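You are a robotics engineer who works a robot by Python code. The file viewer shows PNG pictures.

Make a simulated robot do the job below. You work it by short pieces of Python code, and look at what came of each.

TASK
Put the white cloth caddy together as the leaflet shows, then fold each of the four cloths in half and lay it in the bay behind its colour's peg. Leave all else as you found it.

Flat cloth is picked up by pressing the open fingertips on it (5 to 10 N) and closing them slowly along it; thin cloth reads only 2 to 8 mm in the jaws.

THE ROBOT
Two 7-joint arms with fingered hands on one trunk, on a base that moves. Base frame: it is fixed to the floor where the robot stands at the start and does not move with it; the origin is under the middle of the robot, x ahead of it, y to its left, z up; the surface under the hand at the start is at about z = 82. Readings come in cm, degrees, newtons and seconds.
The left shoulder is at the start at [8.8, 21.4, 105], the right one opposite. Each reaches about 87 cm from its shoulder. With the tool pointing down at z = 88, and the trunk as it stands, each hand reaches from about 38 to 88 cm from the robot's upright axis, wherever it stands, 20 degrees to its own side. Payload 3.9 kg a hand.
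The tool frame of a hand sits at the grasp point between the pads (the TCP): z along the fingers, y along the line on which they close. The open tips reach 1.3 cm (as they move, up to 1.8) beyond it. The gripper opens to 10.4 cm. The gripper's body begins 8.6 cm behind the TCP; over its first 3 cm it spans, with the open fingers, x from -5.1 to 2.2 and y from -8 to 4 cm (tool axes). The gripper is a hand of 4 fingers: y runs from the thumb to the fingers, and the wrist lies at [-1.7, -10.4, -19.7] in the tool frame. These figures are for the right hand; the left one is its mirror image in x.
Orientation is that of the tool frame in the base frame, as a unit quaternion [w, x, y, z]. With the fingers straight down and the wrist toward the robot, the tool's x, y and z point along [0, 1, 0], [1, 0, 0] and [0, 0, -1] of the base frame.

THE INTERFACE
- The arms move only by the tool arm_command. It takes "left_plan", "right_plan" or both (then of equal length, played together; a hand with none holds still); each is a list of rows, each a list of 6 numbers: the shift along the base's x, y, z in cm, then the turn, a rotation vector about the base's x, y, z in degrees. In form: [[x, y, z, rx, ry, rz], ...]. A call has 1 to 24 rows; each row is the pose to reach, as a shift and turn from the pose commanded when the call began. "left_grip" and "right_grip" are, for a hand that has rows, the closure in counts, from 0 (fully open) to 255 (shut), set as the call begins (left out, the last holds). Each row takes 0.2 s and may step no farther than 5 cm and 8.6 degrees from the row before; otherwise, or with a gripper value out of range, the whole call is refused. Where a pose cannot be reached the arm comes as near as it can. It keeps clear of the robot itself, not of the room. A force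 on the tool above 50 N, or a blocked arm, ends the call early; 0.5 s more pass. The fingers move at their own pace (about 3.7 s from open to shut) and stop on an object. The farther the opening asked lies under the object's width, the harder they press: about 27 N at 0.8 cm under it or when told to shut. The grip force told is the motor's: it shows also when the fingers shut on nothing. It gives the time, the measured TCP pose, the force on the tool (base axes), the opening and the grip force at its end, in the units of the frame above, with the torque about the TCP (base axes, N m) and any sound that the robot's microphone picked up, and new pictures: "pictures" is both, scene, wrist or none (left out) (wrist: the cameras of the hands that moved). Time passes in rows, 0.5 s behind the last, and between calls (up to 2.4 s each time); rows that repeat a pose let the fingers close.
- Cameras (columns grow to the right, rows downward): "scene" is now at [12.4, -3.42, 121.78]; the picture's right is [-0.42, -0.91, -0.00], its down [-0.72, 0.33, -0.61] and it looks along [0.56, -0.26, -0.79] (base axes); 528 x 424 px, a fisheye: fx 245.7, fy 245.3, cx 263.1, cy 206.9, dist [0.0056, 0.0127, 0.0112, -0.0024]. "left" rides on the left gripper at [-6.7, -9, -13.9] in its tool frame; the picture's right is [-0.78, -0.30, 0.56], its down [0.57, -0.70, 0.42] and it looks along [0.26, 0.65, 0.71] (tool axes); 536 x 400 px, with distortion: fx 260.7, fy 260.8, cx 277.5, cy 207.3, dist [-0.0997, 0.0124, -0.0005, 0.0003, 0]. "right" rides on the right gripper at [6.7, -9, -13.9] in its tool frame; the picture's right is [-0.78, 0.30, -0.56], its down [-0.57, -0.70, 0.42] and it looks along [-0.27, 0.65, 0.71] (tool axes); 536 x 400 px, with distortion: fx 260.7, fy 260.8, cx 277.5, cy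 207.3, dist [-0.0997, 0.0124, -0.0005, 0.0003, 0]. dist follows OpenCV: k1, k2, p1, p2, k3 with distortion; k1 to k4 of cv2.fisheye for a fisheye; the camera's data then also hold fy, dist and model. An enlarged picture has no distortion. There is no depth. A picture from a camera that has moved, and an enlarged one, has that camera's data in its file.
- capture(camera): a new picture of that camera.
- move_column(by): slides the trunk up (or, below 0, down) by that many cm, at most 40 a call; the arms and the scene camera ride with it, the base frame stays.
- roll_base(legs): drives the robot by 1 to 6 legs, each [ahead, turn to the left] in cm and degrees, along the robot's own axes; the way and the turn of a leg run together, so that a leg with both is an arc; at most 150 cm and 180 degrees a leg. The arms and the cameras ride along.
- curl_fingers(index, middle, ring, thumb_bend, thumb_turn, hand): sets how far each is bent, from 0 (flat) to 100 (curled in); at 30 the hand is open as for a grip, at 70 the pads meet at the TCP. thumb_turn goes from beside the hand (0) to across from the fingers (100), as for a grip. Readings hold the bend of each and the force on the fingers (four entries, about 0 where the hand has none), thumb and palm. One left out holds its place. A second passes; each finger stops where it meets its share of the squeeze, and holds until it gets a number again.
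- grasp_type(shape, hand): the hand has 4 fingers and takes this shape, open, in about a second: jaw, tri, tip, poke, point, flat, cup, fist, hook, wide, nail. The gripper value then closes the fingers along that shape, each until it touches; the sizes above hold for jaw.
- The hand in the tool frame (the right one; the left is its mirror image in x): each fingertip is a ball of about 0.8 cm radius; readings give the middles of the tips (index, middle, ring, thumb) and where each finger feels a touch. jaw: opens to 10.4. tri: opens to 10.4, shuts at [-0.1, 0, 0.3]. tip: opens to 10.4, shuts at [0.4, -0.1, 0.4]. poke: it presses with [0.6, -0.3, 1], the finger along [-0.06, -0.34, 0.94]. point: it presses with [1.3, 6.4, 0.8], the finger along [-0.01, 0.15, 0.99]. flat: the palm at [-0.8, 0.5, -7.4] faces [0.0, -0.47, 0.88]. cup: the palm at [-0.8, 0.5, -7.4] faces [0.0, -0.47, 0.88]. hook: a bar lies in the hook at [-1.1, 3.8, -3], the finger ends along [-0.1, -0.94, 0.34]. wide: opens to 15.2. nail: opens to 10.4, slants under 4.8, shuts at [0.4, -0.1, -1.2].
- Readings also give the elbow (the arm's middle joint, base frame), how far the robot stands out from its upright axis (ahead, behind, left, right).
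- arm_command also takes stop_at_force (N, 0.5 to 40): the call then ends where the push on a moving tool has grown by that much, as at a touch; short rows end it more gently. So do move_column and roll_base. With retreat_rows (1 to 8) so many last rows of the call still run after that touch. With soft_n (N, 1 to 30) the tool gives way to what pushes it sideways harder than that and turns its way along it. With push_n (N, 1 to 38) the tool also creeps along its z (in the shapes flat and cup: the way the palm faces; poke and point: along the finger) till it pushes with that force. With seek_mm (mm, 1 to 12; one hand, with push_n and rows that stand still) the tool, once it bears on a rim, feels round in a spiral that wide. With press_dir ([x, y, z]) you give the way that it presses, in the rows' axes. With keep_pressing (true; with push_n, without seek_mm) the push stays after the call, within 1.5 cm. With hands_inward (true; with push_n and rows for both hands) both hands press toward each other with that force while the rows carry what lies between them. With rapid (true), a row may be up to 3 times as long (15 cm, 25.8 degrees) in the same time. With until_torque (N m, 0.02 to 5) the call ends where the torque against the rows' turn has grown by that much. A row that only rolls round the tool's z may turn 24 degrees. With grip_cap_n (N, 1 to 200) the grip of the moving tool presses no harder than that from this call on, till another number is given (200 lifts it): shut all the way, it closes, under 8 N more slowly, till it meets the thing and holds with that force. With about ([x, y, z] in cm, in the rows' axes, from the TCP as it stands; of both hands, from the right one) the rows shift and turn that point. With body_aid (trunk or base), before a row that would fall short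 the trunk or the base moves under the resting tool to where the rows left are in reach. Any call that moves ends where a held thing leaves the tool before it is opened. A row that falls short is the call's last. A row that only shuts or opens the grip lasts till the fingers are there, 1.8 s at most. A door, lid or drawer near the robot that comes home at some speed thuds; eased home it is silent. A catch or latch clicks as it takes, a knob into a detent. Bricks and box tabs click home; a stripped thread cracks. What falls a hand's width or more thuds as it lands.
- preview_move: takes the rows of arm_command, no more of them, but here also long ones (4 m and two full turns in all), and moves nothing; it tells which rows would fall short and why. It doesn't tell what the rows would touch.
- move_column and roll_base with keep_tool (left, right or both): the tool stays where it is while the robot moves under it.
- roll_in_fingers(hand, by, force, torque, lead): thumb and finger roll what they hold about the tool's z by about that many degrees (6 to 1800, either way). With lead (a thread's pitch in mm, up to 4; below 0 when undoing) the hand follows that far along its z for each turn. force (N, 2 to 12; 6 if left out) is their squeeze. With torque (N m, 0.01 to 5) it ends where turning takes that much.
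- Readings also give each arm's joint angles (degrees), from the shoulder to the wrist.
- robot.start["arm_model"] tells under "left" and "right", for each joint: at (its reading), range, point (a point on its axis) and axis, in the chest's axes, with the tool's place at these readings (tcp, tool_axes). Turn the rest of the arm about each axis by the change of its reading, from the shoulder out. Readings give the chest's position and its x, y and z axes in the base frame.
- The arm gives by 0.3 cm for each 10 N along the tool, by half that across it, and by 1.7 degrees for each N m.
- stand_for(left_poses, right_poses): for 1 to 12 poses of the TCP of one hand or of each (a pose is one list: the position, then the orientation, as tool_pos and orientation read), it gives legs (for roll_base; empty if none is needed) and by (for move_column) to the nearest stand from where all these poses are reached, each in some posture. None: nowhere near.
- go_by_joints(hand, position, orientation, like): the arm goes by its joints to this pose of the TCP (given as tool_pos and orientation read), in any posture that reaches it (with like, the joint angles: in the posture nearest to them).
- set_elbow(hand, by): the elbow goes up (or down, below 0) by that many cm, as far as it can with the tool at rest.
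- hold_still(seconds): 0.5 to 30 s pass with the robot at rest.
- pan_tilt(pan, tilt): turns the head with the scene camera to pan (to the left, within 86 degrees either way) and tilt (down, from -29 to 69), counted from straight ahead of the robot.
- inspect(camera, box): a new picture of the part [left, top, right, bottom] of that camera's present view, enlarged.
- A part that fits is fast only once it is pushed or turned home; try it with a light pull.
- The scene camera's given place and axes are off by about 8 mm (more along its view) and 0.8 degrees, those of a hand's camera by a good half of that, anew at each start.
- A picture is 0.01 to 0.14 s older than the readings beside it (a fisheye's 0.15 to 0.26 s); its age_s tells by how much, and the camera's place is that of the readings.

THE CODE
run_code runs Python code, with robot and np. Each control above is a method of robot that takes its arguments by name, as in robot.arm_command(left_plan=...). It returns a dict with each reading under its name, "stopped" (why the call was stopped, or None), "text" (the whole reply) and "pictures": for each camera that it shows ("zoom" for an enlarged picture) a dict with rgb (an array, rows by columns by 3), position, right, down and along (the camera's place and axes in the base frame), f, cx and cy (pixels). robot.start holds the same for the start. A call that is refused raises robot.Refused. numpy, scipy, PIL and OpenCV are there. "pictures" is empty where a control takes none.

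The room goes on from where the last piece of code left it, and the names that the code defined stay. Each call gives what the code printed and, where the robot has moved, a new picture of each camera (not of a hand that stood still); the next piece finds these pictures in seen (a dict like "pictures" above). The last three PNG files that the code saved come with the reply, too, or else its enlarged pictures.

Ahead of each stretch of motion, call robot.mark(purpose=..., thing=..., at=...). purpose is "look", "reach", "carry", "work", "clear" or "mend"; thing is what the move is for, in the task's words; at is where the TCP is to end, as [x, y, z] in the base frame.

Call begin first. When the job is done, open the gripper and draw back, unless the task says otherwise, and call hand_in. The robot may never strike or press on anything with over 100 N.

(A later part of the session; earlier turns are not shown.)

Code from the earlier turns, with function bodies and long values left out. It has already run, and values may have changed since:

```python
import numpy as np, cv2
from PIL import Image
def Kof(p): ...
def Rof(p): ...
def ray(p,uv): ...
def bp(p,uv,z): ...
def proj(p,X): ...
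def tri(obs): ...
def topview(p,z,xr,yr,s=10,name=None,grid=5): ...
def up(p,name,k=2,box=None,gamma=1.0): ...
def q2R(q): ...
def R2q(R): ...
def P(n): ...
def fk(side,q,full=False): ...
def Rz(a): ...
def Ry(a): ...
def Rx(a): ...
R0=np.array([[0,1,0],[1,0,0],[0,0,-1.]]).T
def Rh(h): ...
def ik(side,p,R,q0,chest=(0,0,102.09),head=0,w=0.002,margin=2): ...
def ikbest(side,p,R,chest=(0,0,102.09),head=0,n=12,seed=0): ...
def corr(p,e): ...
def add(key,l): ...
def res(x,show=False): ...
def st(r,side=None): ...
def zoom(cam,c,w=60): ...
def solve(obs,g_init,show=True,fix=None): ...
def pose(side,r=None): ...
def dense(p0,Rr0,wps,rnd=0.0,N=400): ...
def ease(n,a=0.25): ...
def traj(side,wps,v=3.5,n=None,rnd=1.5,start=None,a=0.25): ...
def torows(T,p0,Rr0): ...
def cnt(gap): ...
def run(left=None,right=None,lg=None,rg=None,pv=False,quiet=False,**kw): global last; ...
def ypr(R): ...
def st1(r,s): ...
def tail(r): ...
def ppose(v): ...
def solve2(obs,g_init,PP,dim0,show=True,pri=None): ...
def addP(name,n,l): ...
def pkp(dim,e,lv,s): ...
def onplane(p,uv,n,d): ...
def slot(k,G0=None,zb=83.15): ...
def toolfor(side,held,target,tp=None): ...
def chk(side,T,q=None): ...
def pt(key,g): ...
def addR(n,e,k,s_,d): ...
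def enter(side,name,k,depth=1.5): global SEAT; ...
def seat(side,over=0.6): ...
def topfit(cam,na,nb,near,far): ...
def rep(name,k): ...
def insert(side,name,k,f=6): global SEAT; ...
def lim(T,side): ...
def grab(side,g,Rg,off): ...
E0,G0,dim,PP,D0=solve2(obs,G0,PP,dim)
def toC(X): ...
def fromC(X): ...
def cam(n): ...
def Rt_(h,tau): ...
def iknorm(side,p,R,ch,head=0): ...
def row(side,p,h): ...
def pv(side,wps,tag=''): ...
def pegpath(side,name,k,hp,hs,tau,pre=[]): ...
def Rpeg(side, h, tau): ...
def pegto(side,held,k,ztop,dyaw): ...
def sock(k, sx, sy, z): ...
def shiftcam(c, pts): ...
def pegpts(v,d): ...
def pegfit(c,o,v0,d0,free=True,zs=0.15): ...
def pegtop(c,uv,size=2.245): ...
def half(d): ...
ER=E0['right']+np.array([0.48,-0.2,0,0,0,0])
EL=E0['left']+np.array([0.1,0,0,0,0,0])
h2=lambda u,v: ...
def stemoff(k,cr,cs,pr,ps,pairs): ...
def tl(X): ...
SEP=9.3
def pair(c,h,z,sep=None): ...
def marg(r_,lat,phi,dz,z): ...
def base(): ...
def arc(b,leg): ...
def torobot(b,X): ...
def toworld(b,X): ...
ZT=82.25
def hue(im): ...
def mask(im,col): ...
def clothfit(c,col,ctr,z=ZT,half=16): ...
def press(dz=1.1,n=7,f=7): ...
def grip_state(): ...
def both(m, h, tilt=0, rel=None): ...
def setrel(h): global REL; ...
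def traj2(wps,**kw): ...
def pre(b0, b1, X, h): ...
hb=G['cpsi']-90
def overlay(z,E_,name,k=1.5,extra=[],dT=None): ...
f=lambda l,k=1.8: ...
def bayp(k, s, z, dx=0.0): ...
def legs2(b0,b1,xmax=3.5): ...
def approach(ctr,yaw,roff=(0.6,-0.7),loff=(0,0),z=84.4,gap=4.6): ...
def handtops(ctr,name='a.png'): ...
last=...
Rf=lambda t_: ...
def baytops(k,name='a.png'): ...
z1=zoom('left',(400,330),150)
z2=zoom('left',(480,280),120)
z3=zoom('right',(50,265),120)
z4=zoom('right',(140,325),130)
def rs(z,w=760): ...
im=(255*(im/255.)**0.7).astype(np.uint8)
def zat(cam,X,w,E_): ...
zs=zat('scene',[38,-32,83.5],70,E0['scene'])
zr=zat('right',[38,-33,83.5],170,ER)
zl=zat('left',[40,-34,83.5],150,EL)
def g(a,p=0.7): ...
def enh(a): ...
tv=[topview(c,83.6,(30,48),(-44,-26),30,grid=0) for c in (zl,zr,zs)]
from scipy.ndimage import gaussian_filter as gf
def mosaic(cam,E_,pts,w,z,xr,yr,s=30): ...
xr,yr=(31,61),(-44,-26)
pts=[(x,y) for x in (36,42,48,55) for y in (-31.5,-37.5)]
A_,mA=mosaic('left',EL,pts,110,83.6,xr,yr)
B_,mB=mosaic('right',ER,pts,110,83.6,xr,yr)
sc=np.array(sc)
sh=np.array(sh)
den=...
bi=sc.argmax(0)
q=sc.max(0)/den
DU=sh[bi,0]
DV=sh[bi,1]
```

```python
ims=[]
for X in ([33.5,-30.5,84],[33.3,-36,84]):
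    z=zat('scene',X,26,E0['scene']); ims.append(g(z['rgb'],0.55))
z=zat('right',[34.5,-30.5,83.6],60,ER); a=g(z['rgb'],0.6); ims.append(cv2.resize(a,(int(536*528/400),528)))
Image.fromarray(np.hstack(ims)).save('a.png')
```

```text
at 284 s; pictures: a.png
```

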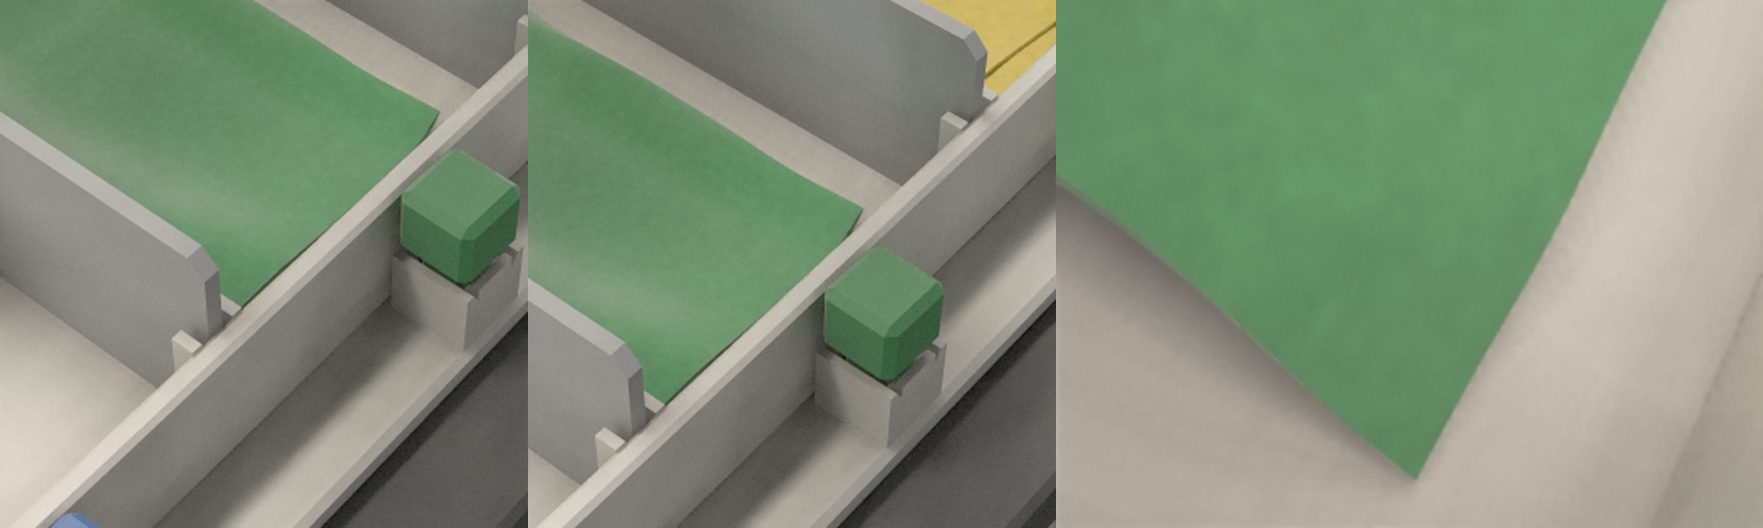

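```python
acc=[]
for i in range(6):
    z=zat('scene',[33.4,-33,84],80,E0['scene']); acc.append(z['rgb'].astype(float))
z['rgb']=np.mean(acc,0).astype(np.uint8)
t=topview(z,84.0,(31.5,37),(-41.5,-27),110,grid=0)
zr=zat('right',[35,-34,83.6],150,ER); t2=topview(zr,84.0,(31.5,37),(-42,-27.5),110,grid=0)
Image.fromarray(np.vstack([g(t,0.5),g(t2,0.6)])).save('a.png')
```

```text
at 284 s; pictures: a.png
```

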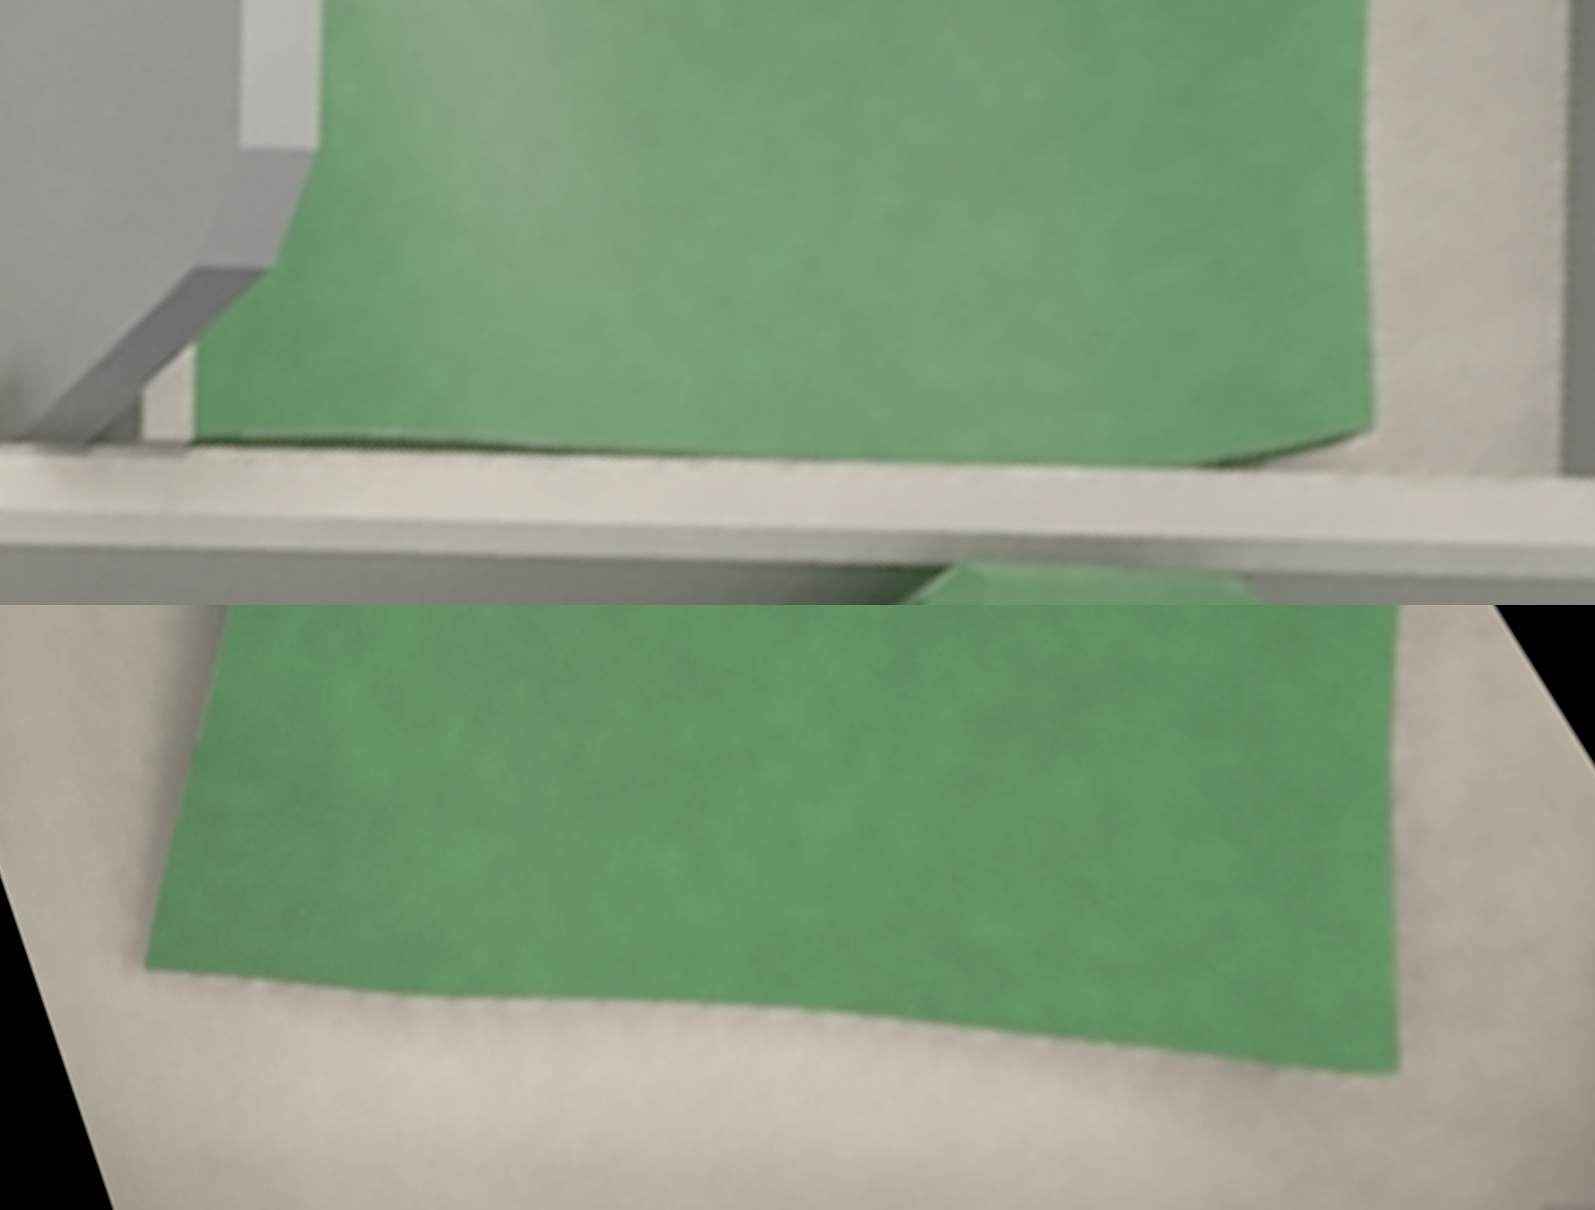

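```python
b0=base(); CB=np.array([69.0,60.3]); YB=-4.5
REL=[(np.array([0,SEP,0.]),R0),(np.array([0,-SEP,0.]),R0)]
def pvs(b1,Ws):
    W_=[pre(b0,b1,np.array(X,float),h)+(t,) for X,h,t in Ws]
    B=[both(*w) for w in W_]
    r=run(left=[b[0] for b in B],right=[b[1] for b in B],pv=True,quiet=True)
    return r['text'].replace('\n',' | ')[:330]
for b1 in [(2.5,30,22),(3,30,20),(3,28,22),(3,33,15),(3,36,12),(2,33,18)]:
    b1=np.array(b1,float)
    print(b1,torobot(b1,np.r_[CB,0])[:2].round(1),pvs(b1,[(np.r_[CB,101],YB,0),(np.r_[CB,90],YB,0),(np.r_[CB,82.4],YB,0)]))
for b1 in [(-0.6,26.3,-52),(0,30,-52),(2,30,-52),(3,30,-55),(3,33,-55),(2,33,-52)]:
    b1=np.array(b1,float)
    print(b1,pvs(b1,[(bayp(0,4,106,.3),hb,0),(bayp(0,1,97,.3),hb,0),(bayp(0,7,91,.3),hb,9),(bayp(0,12,86,.3),hb,18),(bayp(0,8,101,.3),hb,0)]))
```

```text
every row is in reach
left fingertips at the last pose, as now bent (base frame): [[55.0, -47.3, 82.0], [56.9, -46.8, 82.1], [59.0, -46.4, 82.3], [54.9, -42.1, 82.1]]
right fingertips at the last pose, as now bent (base frame): [[38.3, -50.0, 82.0], [36.3, -50.4, 82.0], [34.4, -50.8, 82.3], [36.6, -46.2, 82.1]]
[ 2.5 30.  22. ] [73.   3.2] every row is in reach | left fingertips at the last pose, as now bent (base frame): [[55.0, -47.3, 82.0], [56.9, -46.8, 82.1], [59.0, -46.4, 82.3], [54.9, -42.1, 82.1]] | right fingertips at the last pose, as now bent (base frame): [[38.3, -50.0, 82.0], [36.3, -50.4, 82.0], [34.4, -50.8, 82.3], [36.6, -46.2, 82.1]]
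every row is in reach
left fingertips at the last pose, as now bent (base frame): [[56.8, -44.8, 82.0], [58.7, -44.3, 82.1], [60.7, -43.8, 82.3], [56.5, -39.6, 82.1]]
right fingertips at the last pose, as now bent (base frame): [[40.2, -48.1, 82.0], [38.3, -48.6, 82.0], [36.3, -49.0, 82.3], [38.4, -44.4, 82.1]]
[ 3. 30. 20.] [72.4  5.9] every row is in reach | left fingertips at the last pose, as now bent (base frame): [[56.8, -44.8, 82.0], [58.7, -44.3, 82.1], [60.7, -43.8, 82.3], [56.5, -39.6, 82.1]] | right fingertips at the last pose, as now bent (base frame): [[40.2, -48.1, 82.0], [38.3, -48.6, 82.0], [36.3, -49.0, 82.3], [38.4, -44.4, 82.1]]
every row is in reach
left fingertips at the last pose, as now bent (base frame): [[56.8, -46.2, 82.0], [58.7, -45.8, 82.1], [60.8, -45.4, 82.3], [56.6, -41.1, 82.1]]
right fingertips at the last pose, as now bent (base frame): [[40.1, -49.0, 82.0], [38.1, -49.3, 82.0], [36.2, -49.7, 82.3], [38.4, -45.2, 82.1]]
[ 3. 28. 22.] [73.3  5.2] every row is in reach | left fingertips at the last pose, as now bent (base frame): [[56.8, -46.2, 82.0], [58.7, -45.8, 82.1], [60.8, -45.4, 82.3], [56.6, -41.1, 82.1]] | right fingertips at the last pose, as now bent (base frame): [[40.1, -49.0, 82.0], [38.1, -49.3, 82.0], [36.2, -49.7, 82.3], [38.4, -45.2, 82.1]]
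every row is in reach
left fingertips at the last pose, as now bent (base frame): [[58.5, -40.7, 82.0], [60.4, -40.0, 82.1], [62.4, -39.4, 82.3], [57.8, -35.6, 82.1]]
right fingertips at the last pose, as now bent (base frame): [[42.3, -45.4, 82.0], [40.4, -46.1, 82.0], [38.5, -46.7, 82.3], [40.2, -41.9, 82.1]]
[ 3. 33. 15.] [70.8  9.3] every row is in reach | left fingertips at the last pose, as now bent (base frame): [[58.5, -40.7, 82.0], [60.4, -40.0, 82.1], [62.4, -39.4, 82.3], [57.8, -35.6, 82.1]] | right fingertips at the last pose, as now bent (base frame): [[42.3, -45.4, 82.0], [40.4, -46.1, 82.0], [38.5, -46.7, 82.3], [40.2, -41.9, 82.1]]
every row is in reach
left fingertips at the last pose, as now bent (base frame): [[58.3, -38.9, 82.0], [60.2, -38.0, 82.1], [62.1, -37.3, 82.3], [57.3, -33.8, 82.1]]
right fingertips at the last pose, as now bent (base frame): [[42.4, -44.4, 82.0], [40.5, -45.1, 82.0], [38.7, -45.9, 82.3], [40.1, -41.0, 82.1]]
[ 3. 36. 12.] [69.6 10. ] every row is in reach | left fingertips at the last pose, as now bent (base frame): [[58.3, -38.9, 82.0], [60.2, -38.0, 82.1], [62.1, -37.3, 82.3], [57.3, -33.8, 82.1]] | right fingertips at the last pose, as now bent (base frame): [[42.4, -44.4, 82.0], [40.5, -45.1, 82.0], [38.7, -45.9, 82.3], [40.1, -41.0, 82.1]]
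every row is in reach
left fingertips at the last pose, as now bent (base frame): [[56.1, -44.7, 82.0], [58.0, -44.1, 82.1], [60.1, -43.5, 82.3], [55.7, -39.6, 82.1]]
right fingertips at the last pose, as now bent (base frame): [[39.7, -48.6, 82.0], [37.8, -49.1, 82.0], [35.8, -49.6, 82.3], [37.8, -44.9, 82.1]]
[ 2. 33. 18.] [72.2  5.3] every row is in reach | left fingertips at the last pose, as now bent (base frame): [[56.1, -44.7, 82.0], [58.0, -44.1, 82.1], [60.1, -43.5, 82.3], [55.7, -39.6, 82.1]] | right fingertips at the last pose, as now bent (base frame): [[39.7, -48.6, 82.0], [37.8, -49.1, 82.0], [35.8, -49.6, 82.3], [37.8, -44.9, 82.1]]
every row is in reach
left fingertips at the last pose, as now bent (base frame): [[53.9, -37.1, 100.6], [55.9, -37.0, 100.7], [58.0, -37.1, 100.9], [55.0, -32.0, 100.7]]
right fingertips at the last pose, as now bent (base frame): [[37.1, -36.0, 100.6], [35.1, -36.0, 100.6], [33.1, -35.9, 100.9], [36.3, -32.0, 100.7]]
[ -0.6  26.3 -52. ] every row is in reach | left fingertips at the last pose, as now bent (base frame): [[53.9, -37.1, 100.6], [55.9, -37.0, 100.7], [58.0, -37.1, 100.9], [55.0, -32.0, 100.7]] | right fingertips at the last pose, as now bent (base frame): [[37.1, -36.0, 100.6], [35.1, -36.0, 100.6], [33.1, -35.9, 100.9], [36.3, -32.0, 100.7]]
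every row is in reach
left fingertips at the last pose, as now bent (base frame): [[53.3, -40.8, 100.6], [55.3, -40.7, 100.7], [57.4, -40.8, 100.9], [54.4, -35.7, 100.7]]
right fingertips at the last pose, as now bent (base frame): [[36.5, -39.7, 100.6], [34.5, -39.7, 100.6], [32.5, -39.6, 100.9], [35.7, -35.7, 100.7]]
[  0.  30. -52.] every row is in reach | left fingertips at the last pose, as now bent (base frame): [[53.3, -40.8, 100.6], [55.3, -40.7, 100.7], [57.4, -40.8, 100.9], [54.4, -35.7, 100.7]] | right fingertips at the last pose, as now bent (base frame): [[36.5, -39.7, 100.6], [34.5, -39.7, 100.6], [32.5, -39.6, 100.9], [35.7, -35.7, 100.7]]
every row is in reach
left fingertips at the last pose, as now bent (base frame): [[51.3, -40.8, 100.6], [53.3, -40.7, 100.7], [55.4, -40.8, 100.9], [52.4, -35.7, 100.7]]
right fingertips at the last pose, as now bent (base frame): [[34.5, -39.7, 100.6], [32.5, -39.7, 100.6], [30.5, -39.6, 100.9], [33.7, -35.7, 100.7]]
[  2.  30. -52.] every row is in reach | left fingertips at the last pose, as now bent (base frame): [[51.3, -40.8, 100.6], [53.3, -40.7, 100.7], [55.4, -40.8, 100.9], [52.4, -35.7, 100.7]] | right fingertips at the last pose, as now bent (base frame): [[34.5, -39.7, 100.6], [32.5, -39.7, 100.6], [30.5, -39.6, 100.9], [33.7, -35.7, 100.7]]
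every row is in reach
left fingertips at the last pose, as now bent (base frame): [[52.9, -38.0, 100.6], [54.9, -37.8, 100.7], [57.0, -37.8, 100.9], [53.6, -32.9, 100.7]]
right fingertips at the last pose, as now bent (base frame): [[36.0, -37.9, 100.6], [34.0, -37.9, 100.6], [32.0, -38.0, 100.9], [35.0, -33.9, 100.7]]
[  3.  30. -55.] every row is in reach | left fingertips at the last pose, as now bent (base frame): [[52.9, -38.0, 100.6], [54.9, -37.8, 100.7], [57.0, -37.8, 100.9], [53.6, -32.9, 100.7]] | right fingertips at the last pose, as now bent (base frame): [[36.0, -37.9, 100.6], [34.0, -37.9, 100.6], [32.0, -38.0, 100.9], [35.0, -33.9, 100.7]]
every row is in reach
left fingertips at the last pose, as now bent (base frame): [[53.0, -41.0, 100.6], [55.0, -40.8, 100.7], [57.1, -40.8, 100.9], [53.8, -35.9, 100.7]]
right fingertips at the last pose, as now bent (base frame): [[36.1, -40.9, 100.6], [34.1, -40.9, 100.6], [32.1, -41.0, 100.9], [35.1, -36.9, 100.7]]
[  3.  33. -55.] every row is in reach | left fingertips at the last pose, as now bent (base frame): [[53.0, -41.0, 100.6], [55.0, -40.8, 100.7], [57.1, -40.8, 100.9], [53.8, -35.9, 100.7]] | right fingertips at the last pose, as now bent (base frame): [[36.1, -40.9, 100.6], [34.1, -40.9, 100.6], [32.1, -41.0, 100.9], [35.1, -36.9, 100.7]]
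every row is in reach
left fingertips at the last pose, as now bent (base frame): [[51.3, -43.8, 100.6], [53.3, -43.7, 100.7], [55.4, -43.8, 100.9], [52.3, -38.7, 100.7]]
right fingertips at the last pose, as now bent (base frame): [[34.4, -42.7, 100.6], [32.4, -42.7, 100.6], [30.4, -42.6, 100.9], [33.6, -38.7, 100.7]]
[  2.  33. -52.] every row is in reach | left fingertips at the last pose, as now bent (base frame): [[51.3, -43.8, 100.6], [53.3, -43.7, 100.7], [55.4, -43.8, 100.9], [52.3, -38.7, 100.7]] | right fingertips at the last pose, as now bent (base frame): [[34.4, -42.7, 100.6], [32.4, -42.7, 100.6], [30.4, -42.6, 100.9], [33.6, -38.7, 100.7]]
at 284 s; pictures: scene
```

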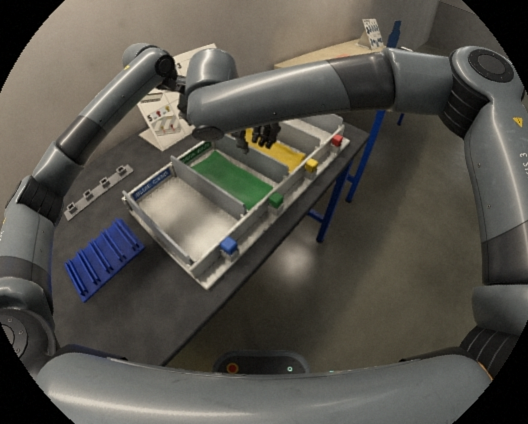

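```python
b0=base(); b1=np.array([2.2,31,20.])
LG=legs2(b0,b1); print(LG)
b=b0.copy()
for leg in LG:
    for t in (0.25,0.5,0.75,1):
        bb=arc(b,[leg[0]*t,leg[1]*t])
        print(bb.round(1),[toworld(bb,torobot(b0,np.array(X,float)))[:2].round(0).tolist() for X in (pose('left')[0],pose('right')[0],last['left_elbow'],last['right_elbow'])])
    b=arc(b,leg)
```

```text
(np.float64(86.86978974311026), [[-36.7, 0.0], [28.5, 72.3]], array([-23.39,  38.41, -52.3 ]))
[[-36.7, 0.0], [28.5, 72.3]]
[ -6.6  16.6 -52.3] [[50.0, -27.0], [31.0, -27.0], [44.0, 16.0], [-4.0, -27.0]]
[-12.2  23.9 -52.3] [[44.0, -20.0], [25.0, -20.0], [38.0, 23.0], [-10.0, -19.0]]
[-17.8  31.2 -52.3] [[38.0, -13.0], [19.0, -13.0], [32.0, 30.0], [-16.0, -12.0]]
[-23.4  38.4 -52.3] [[33.0, -5.0], [14.0, -6.0], [27.0, 38.0], [-21.0, -5.0]]
[-18.2  33.6 -34.2] [[49.0, 9.0], [31.0, 3.0], [30.0, 48.0], [-3.0, -7.0]]
[-11.8  30.5 -16.2] [[59.0, 28.0], [44.0, 17.0], [29.0, 59.0], [15.0, -3.0]]
[-4.8 29.7  1.9] [[64.0, 50.0], [53.0, 34.0], [25.0, 70.0], [32.0, 6.0]]
[ 2.2 31.  20. ] [[61.0, 71.0], [55.0, 53.0], [18.0, 79.0], [44.0, 20.0]]
at 284 s; pictures: none, as the robot has not moved
```

```python
robot.mark(purpose="reach",thing="blue cloth",at=[69.0,60.3,84.0])
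last=robot.roll_base(legs=LG); print(last['stopped'],base(),last['left_tool_pos'],last['right_tool_pos'])
sc_=corr(robot.capture(camera='scene')['pictures']['scene'],E0['scene'])
try: clothfit(sc_,'blue',CB)
except Exception as e: print(e)
Image.fromarray(topview(sc_,ZT,(24,88),(40,80),14,grid=5)).save('a.png')
```

```text
None [ 2.22 31.02 20.3 ] [61.32, 71.78, 101.03] [55.67, 53.46, 101.35]
blue corners [[79.2, 71.2], [80.3, 47.2], [55.3, 48.8], [57.3, 73.4]] centre [68.03 60.15] yaw -2.8 size 24.3041663095034 23.52684636750111
at 290 s; pictures: scene, right, left, a.png
```

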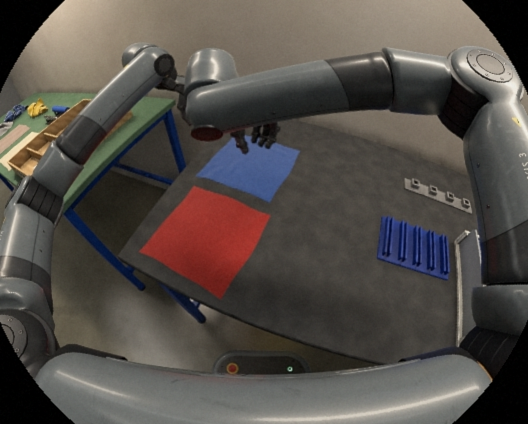

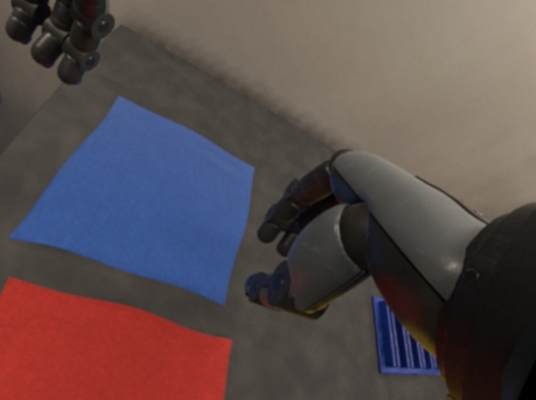

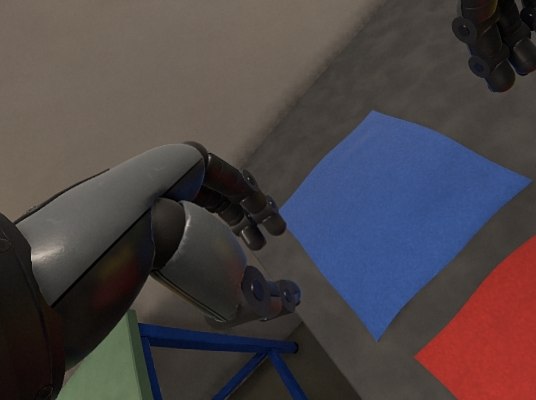

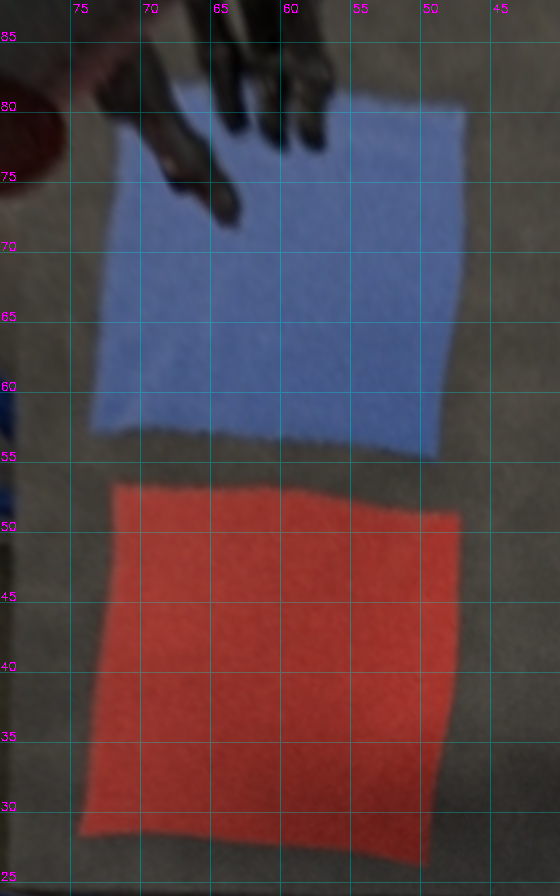

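```python
ims=[]
for s_,E_ in (('left',EL),('right',ER)):
    c=corr(robot.capture(camera=s_)['pictures'][s_],E_)
    clothfit(c,'blue',CB)
    ims.append(topview(c,ZT,(50,86),(44,78),16,grid=2))
Image.fromarray(np.hstack(ims)).save('a.png')
```

```text
blue corners [[81.9, 70.7], [80.2, 47.2], [55.3, 49.2], [57.1, 73.7]] centre [68.63 60.2 ] yaw -5.0 size 24.06371750166629 24.975437934098373
blue corners [[83.4, 71.0], [81.2, 46.5], [56.1, 48.6], [58.3, 73.5]] centre [69.75 59.9 ] yaw -5.2 size 24.79778215889478 25.20515820224107
at 290 s; pictures: a.png
```

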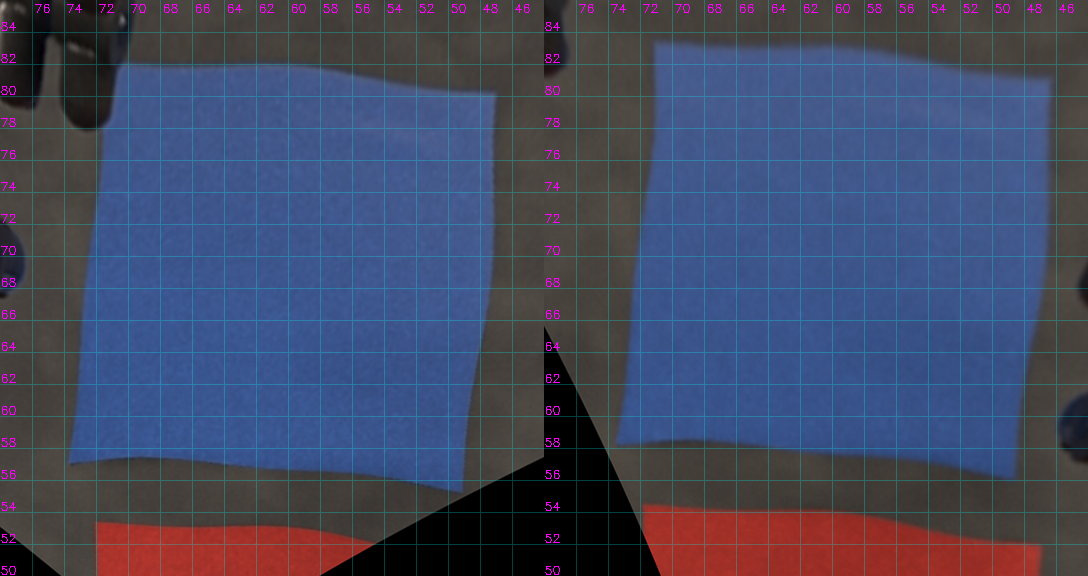

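```python
CB=np.array([68.85,60.35]); YB=-4.8
robot.mark(purpose="reach",thing="blue cloth",at=[69.6,69.6,83.4])
r=approach(CB,YB,roff=(0.8,-0.6),gap=5.8)
if r is not None:
    print(r['stopped'],r['left_contact_force'],r['right_contact_force'])
    r=press(dz=0.6,n=6,f=7.5)
    handtops(CB)
    print(r['left_fingertips'],r['right_fingertips'],r['left_finger forces'],r['right_finger forces'])
```

```text
(np.float64(1.725005355663003), np.float64(1.5639071650761878)) (np.float64(2.016221619222401), np.float64(1.5417500937356934))
every row is in reach
left fingertips at the last pose, as now bent (base frame): [[72.0, 68.5, 82.2], [72.1, 70.5, 82.3], [72.3, 72.6, 82.5], [67.0, 69.9, 82.3]]
right fingertips at the last pose, as now bent (base frame): [[70.9, 51.2, 82.5], [70.8, 49.2, 82.5], [70.6, 47.2, 82.8], [66.9, 50.6, 82.6]]
left [69.64 69.65 84.41] hd,rx,ry [-4.94 -0.16  0.01] F [0.4, -0.2, 0.0] T [0.03, 0.05, 0.01] gap 5.71 gf 0.1 ff [0.1, 0.0, 0.0, 0.1, 0.1, 0.1] j [60, 31, -50, 61, 57, -54, 10] elb [ 24.  72. 105.]
right [68.9  50.49 84.66] hd,rx,ry [-4.78  0.16 -0.01] F [0.0, -0.1, 0.1] T [0.01, 0.01, 0.02] gap 5.68 gf 0.0 ff [0.0, 0.0, 0.0, 0.0, 0.0, 0.1] j [91, 33, -105, 82, 59, -65, 108] elb [ 47.  19. 118.]
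t 293.0 stopped None chest [2.29, 31.18, 114.36] base [2.22, 31.02, 20.3] {"left joints allow a turn about the tool's z of": [30.0, -20.0], "right joints allow a turn about the tool's z of": [40.0, -60.0]} []
None [0.4, -0.2, 0.0] [0.0, -0.1, 0.1]
left [69.6  69.55 83.27] hd,rx,ry [-4.78 -0.01 -0.32] F [0.1, 1.4, 7.8] T [0.07, 0.11, 0.01] gap 5.91 gf 0.0 ff [0.1, 0.0, 0.0, 0.0, 0.0, 0.1] j [59, 30, -50, 59, 56, -52, 10] elb [ 24.  71. 104.]
right [68.87 50.46 83.89] hd,rx,ry [-4.78  0.3  -0.66] F [0.6, -0.2, 7.2] T [-0.07, -0.18, -0.01] gap 5.78 gf 0.2 ff [0.1, 0.0, 0.0, 0.1, 0.1, 0.0] j [90, 32, -106, 81, 58, -64, 108] elb [ 47.  19. 117.]
t 294.9 stopped None chest [2.09, 31.1, 114.36] base [2.22, 31.02, 20.3] {'left_mean force': [-0.11, 0.49, 6.28], 'right_mean force': [0.6, -0.3, 7.15], "left joints allow a turn about the tool's z of": [20.0, -20.0], "right joints allow a turn about the tool's z of": [40.0, -60.0]} []
[[-0.95, 3.67, 0.32], [1.12, 3.7, 0.41], [3.41, 3.55, 0.07], [-0.05, -3.78, 0.28]] [[1.04, 3.7, 0.43], [-1.07, 3.77, 0.39], [-3.3, 3.57, 0.08], [0.03, -3.73, 0.26]] [0.1, 0.0, 0.0, 0.0, 0.0, 0.1] [0.1, 0.0, 0.0, 0.1, 0.1, 0.0]
at 295 s; pictures: scene, right, left, a.png
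```

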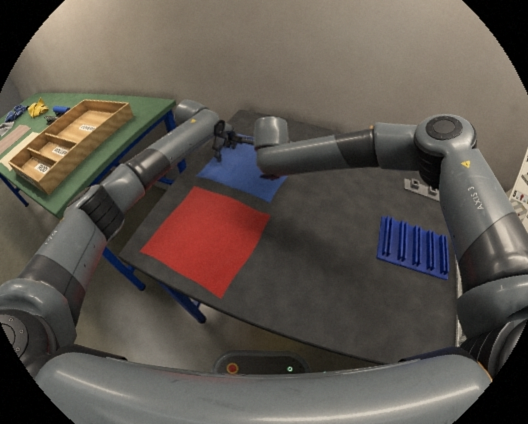

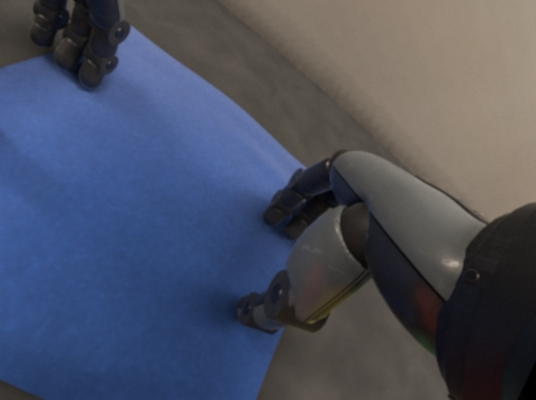

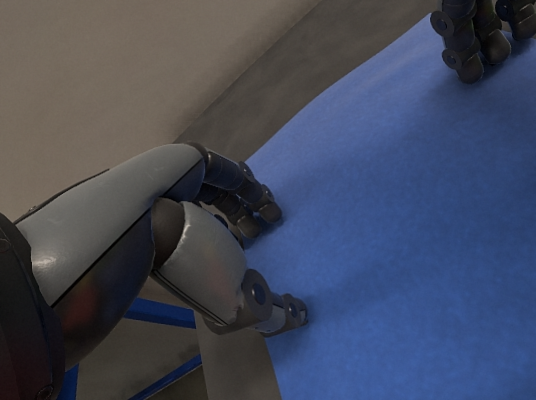

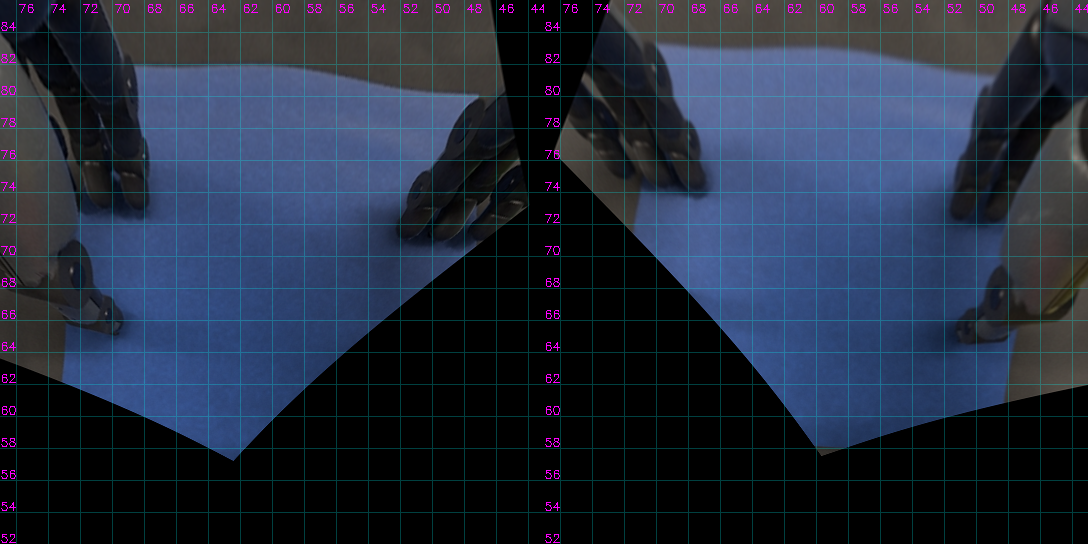

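```python
robot.mark(purpose="work",thing="blue cloth",at=[69.6,69.6,83.3])
r=run(left=[pose('left')]*12,right=[pose('right')]*12,lg=255,rg=255,push_n=7.5)
print(r['left_fingertips'],r['right_fingertips'])
```

```text
left [69.78 69.44 83.15] hd,rx,ry [-4.94 -0.02 -0.49] F [2.5, -1.8, 7.4] T [0.13, -0.01, 0.05] gap 0.0 gf 27.5 ff [0.0, 0.0, 0.0, 0.0, 0.0, 0.1] j [59, 30, -50, 58, 56, -52, 10] elb [ 24.  71. 104.]
right [68.95 50.4  83.78] hd,rx,ry [-4.95  0.38 -0.58] F [0.7, -1.6, 7.3] T [0.03, -0.11, -0.02] gap 0.86 gf 27.4 ff [0.0, 0.0, 0.1, 0.0, 0.0, 0.0] j [90, 32, -106, 81, 58, -64, 108] elb [ 47.  19. 117.]
t 299.8 stopped None chest [2.12, 31.04, 114.36] base [2.22, 31.02, 20.3] {'left_mean force': [2.45, -1.3, 7.52], 'right_mean force': [1.05, -1.67, 7.98], "left joints allow a turn about the tool's z of": [20.0, -20.0], "right joints allow a turn about the tool's z of": [40.0, -60.0]} []
[[-0.75, 0.05, 0.28], [1.06, 0.38, 0.04], [2.82, -0.01, 0.01], [0.29, -0.33, -0.01]] [[0.82, 1.18, 0.3], [-1.14, 1.22, 0.13], [-2.95, 1.06, 0.08], [0.05, 0.74, -0.41]]
at 300 s; pictures: scene, right, left
```

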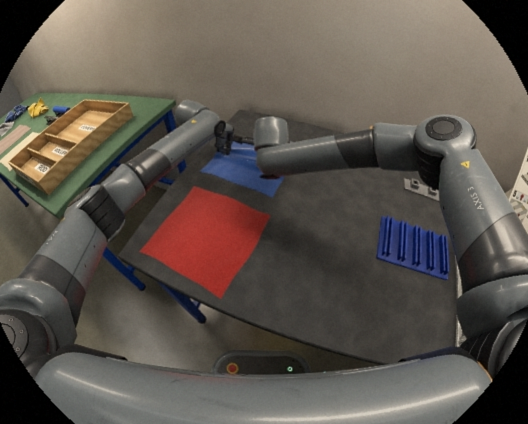

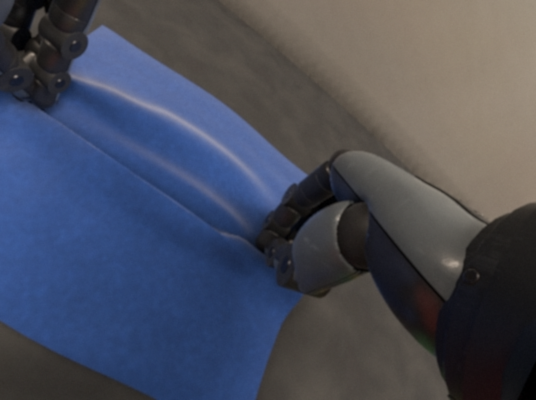

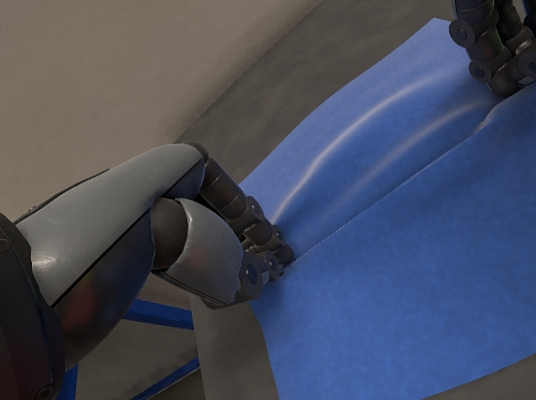

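```python
handtops(CB,'b.png')
robot.mark(purpose="work",thing="blue cloth",at=[69.8,69.4,87.7])
T={}
for s_ in ('left','right'):
    p,R=pose(s_); T[s_]=[(p+[0,0,d],R) for d in (0.4,1.2,2.2,3.2,4.0,4.5)]
r=run(**T)
print(r['left_fingertips'],r['right_fingertips'])
ims=[g(zoom(s_,(268,262),130)['rgb'],0.7) for s_ in ('left','right')]
Image.fromarray(np.hstack(ims)).save('a.png')
```

```text
left [69.59 69.6  85.28] hd,rx,ry [-4.78 -0.08 -0.08] F [0.0, 0.0, 0.1] T [0.0, 0.01, 0.01] gap 0.0 gf 27.3 ff [0.1, 0.1, 0.0, 0.0, 0.0, 0.0] j [60, 32, -49, 62, 56, -55, 11] elb [ 24.  72. 105.]
right [68.83 50.47 85.99] hd,rx,ry [-4.78  0.16 -0.01] F [0.0, -0.2, 0.0] T [0.01, 0.01, 0.01] gap 0.13 gf 0.0 ff [0.0, 0.0, 0.1, 0.1, 0.1, 0.0] j [91, 34, -104, 83, 60, -66, 107] elb [ 47.  19. 118.]
t 300.9 stopped stopped in row 4 (right hand): the held thing left the tool; the commanded pose is now the measured one chest [2.26, 31.16, 114.34] base [2.21, 31.02, 20.4] {"left joints allow a turn about the tool's z of": [30.0, -20.0], "right joints allow a turn about the tool's z of": [50.0, -60.0], 'stopped in row 4 (right hand)': 'the held thing left the tool; the commanded pose is now the measured one'} []
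[[-0.75, 0.05, 0.28], [1.14, 0.48, 0.21], [2.82, -0.01, 0.01], [0.28, -0.25, 0.12]] [[0.79, 1.22, 0.36], [-1.14, 1.12, 0.36], [-3.02, 0.47, 0.04], [0.01, -0.33, 0.2]]
at 301 s; pictures: scene, right, left, b.png, a.png
```

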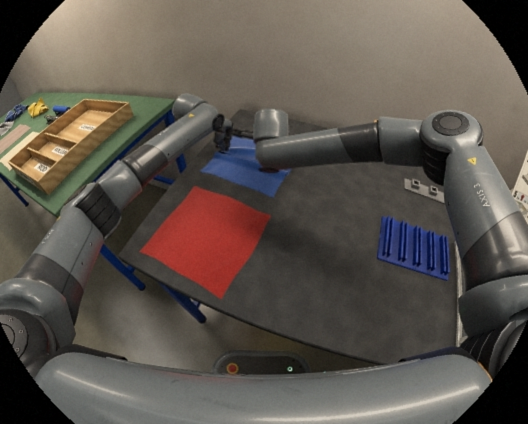

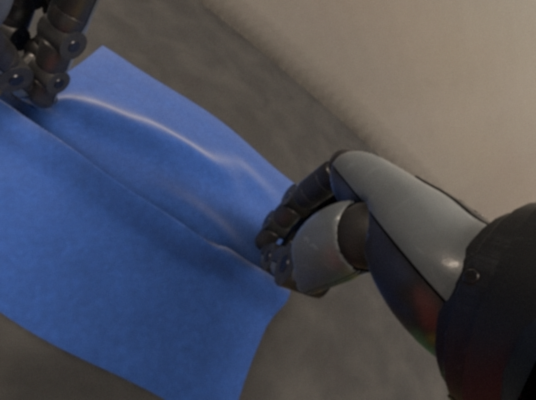

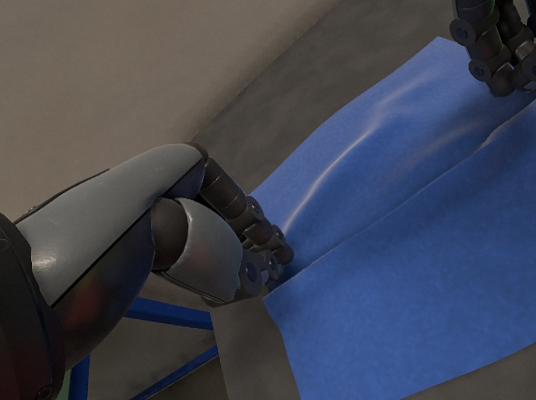

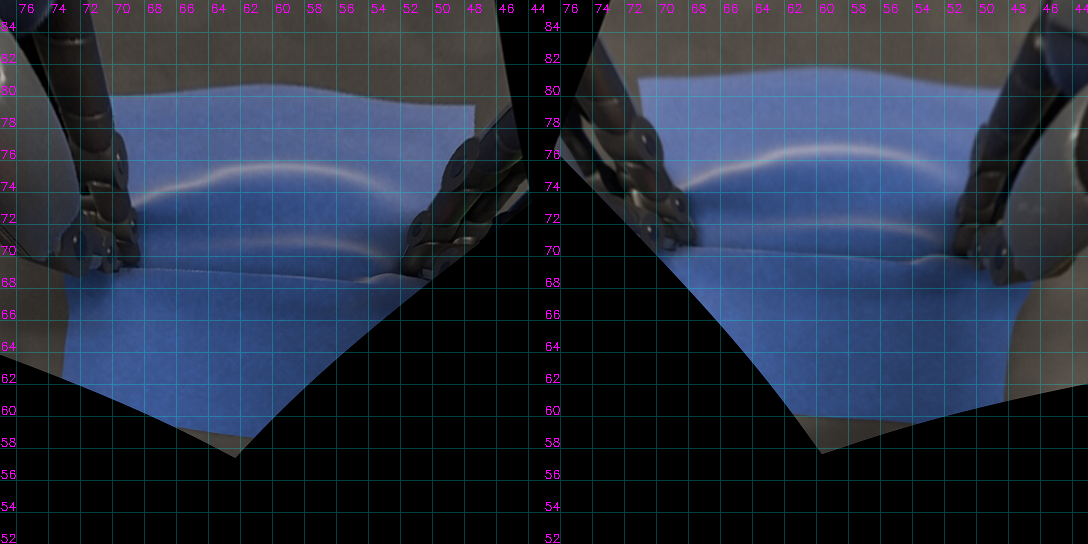

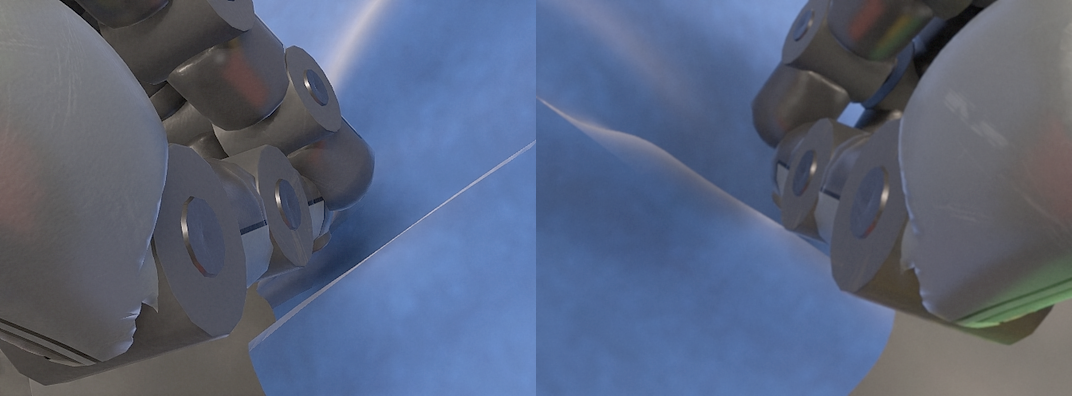

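```python
ims=[]
for s_,E_,Xs in (('left',EL,([69.5,69,83],[68.5,52,83])),('right',ER,([70.5,69,83],[69.3,51,83]))):
    ims.append(np.hstack([cv2.resize(g(zat(s_,X,120,E_)['rgb'],0.7),(760,567),interpolation=cv2.INTER_CUBIC) for X in Xs]))
Image.fromarray(np.vstack(ims)).save('a.png')
zs=zat('scene',[68,61,83],110,E0['scene']); Image.fromarray(cv2.resize(g(zs['rgb']),None,fx=1.8,fy=1.8,interpolation=cv2.INTER_CUBIC)).save('b.png')
ims=[]
for s_,E_ in (('left',EL),('right',ER)):
    c=corr(robot.capture(camera=s_)['pictures'][s_],E_)
    ims.append(g(topview(c,82.25 if s_=='left' else 82.7,(54,84),(44,78),22,grid=2)))
Image.fromarray(np.hstack(ims)).save('c.png')
```

```text
at 301 s; pictures: a.png, b.png, c.png
```

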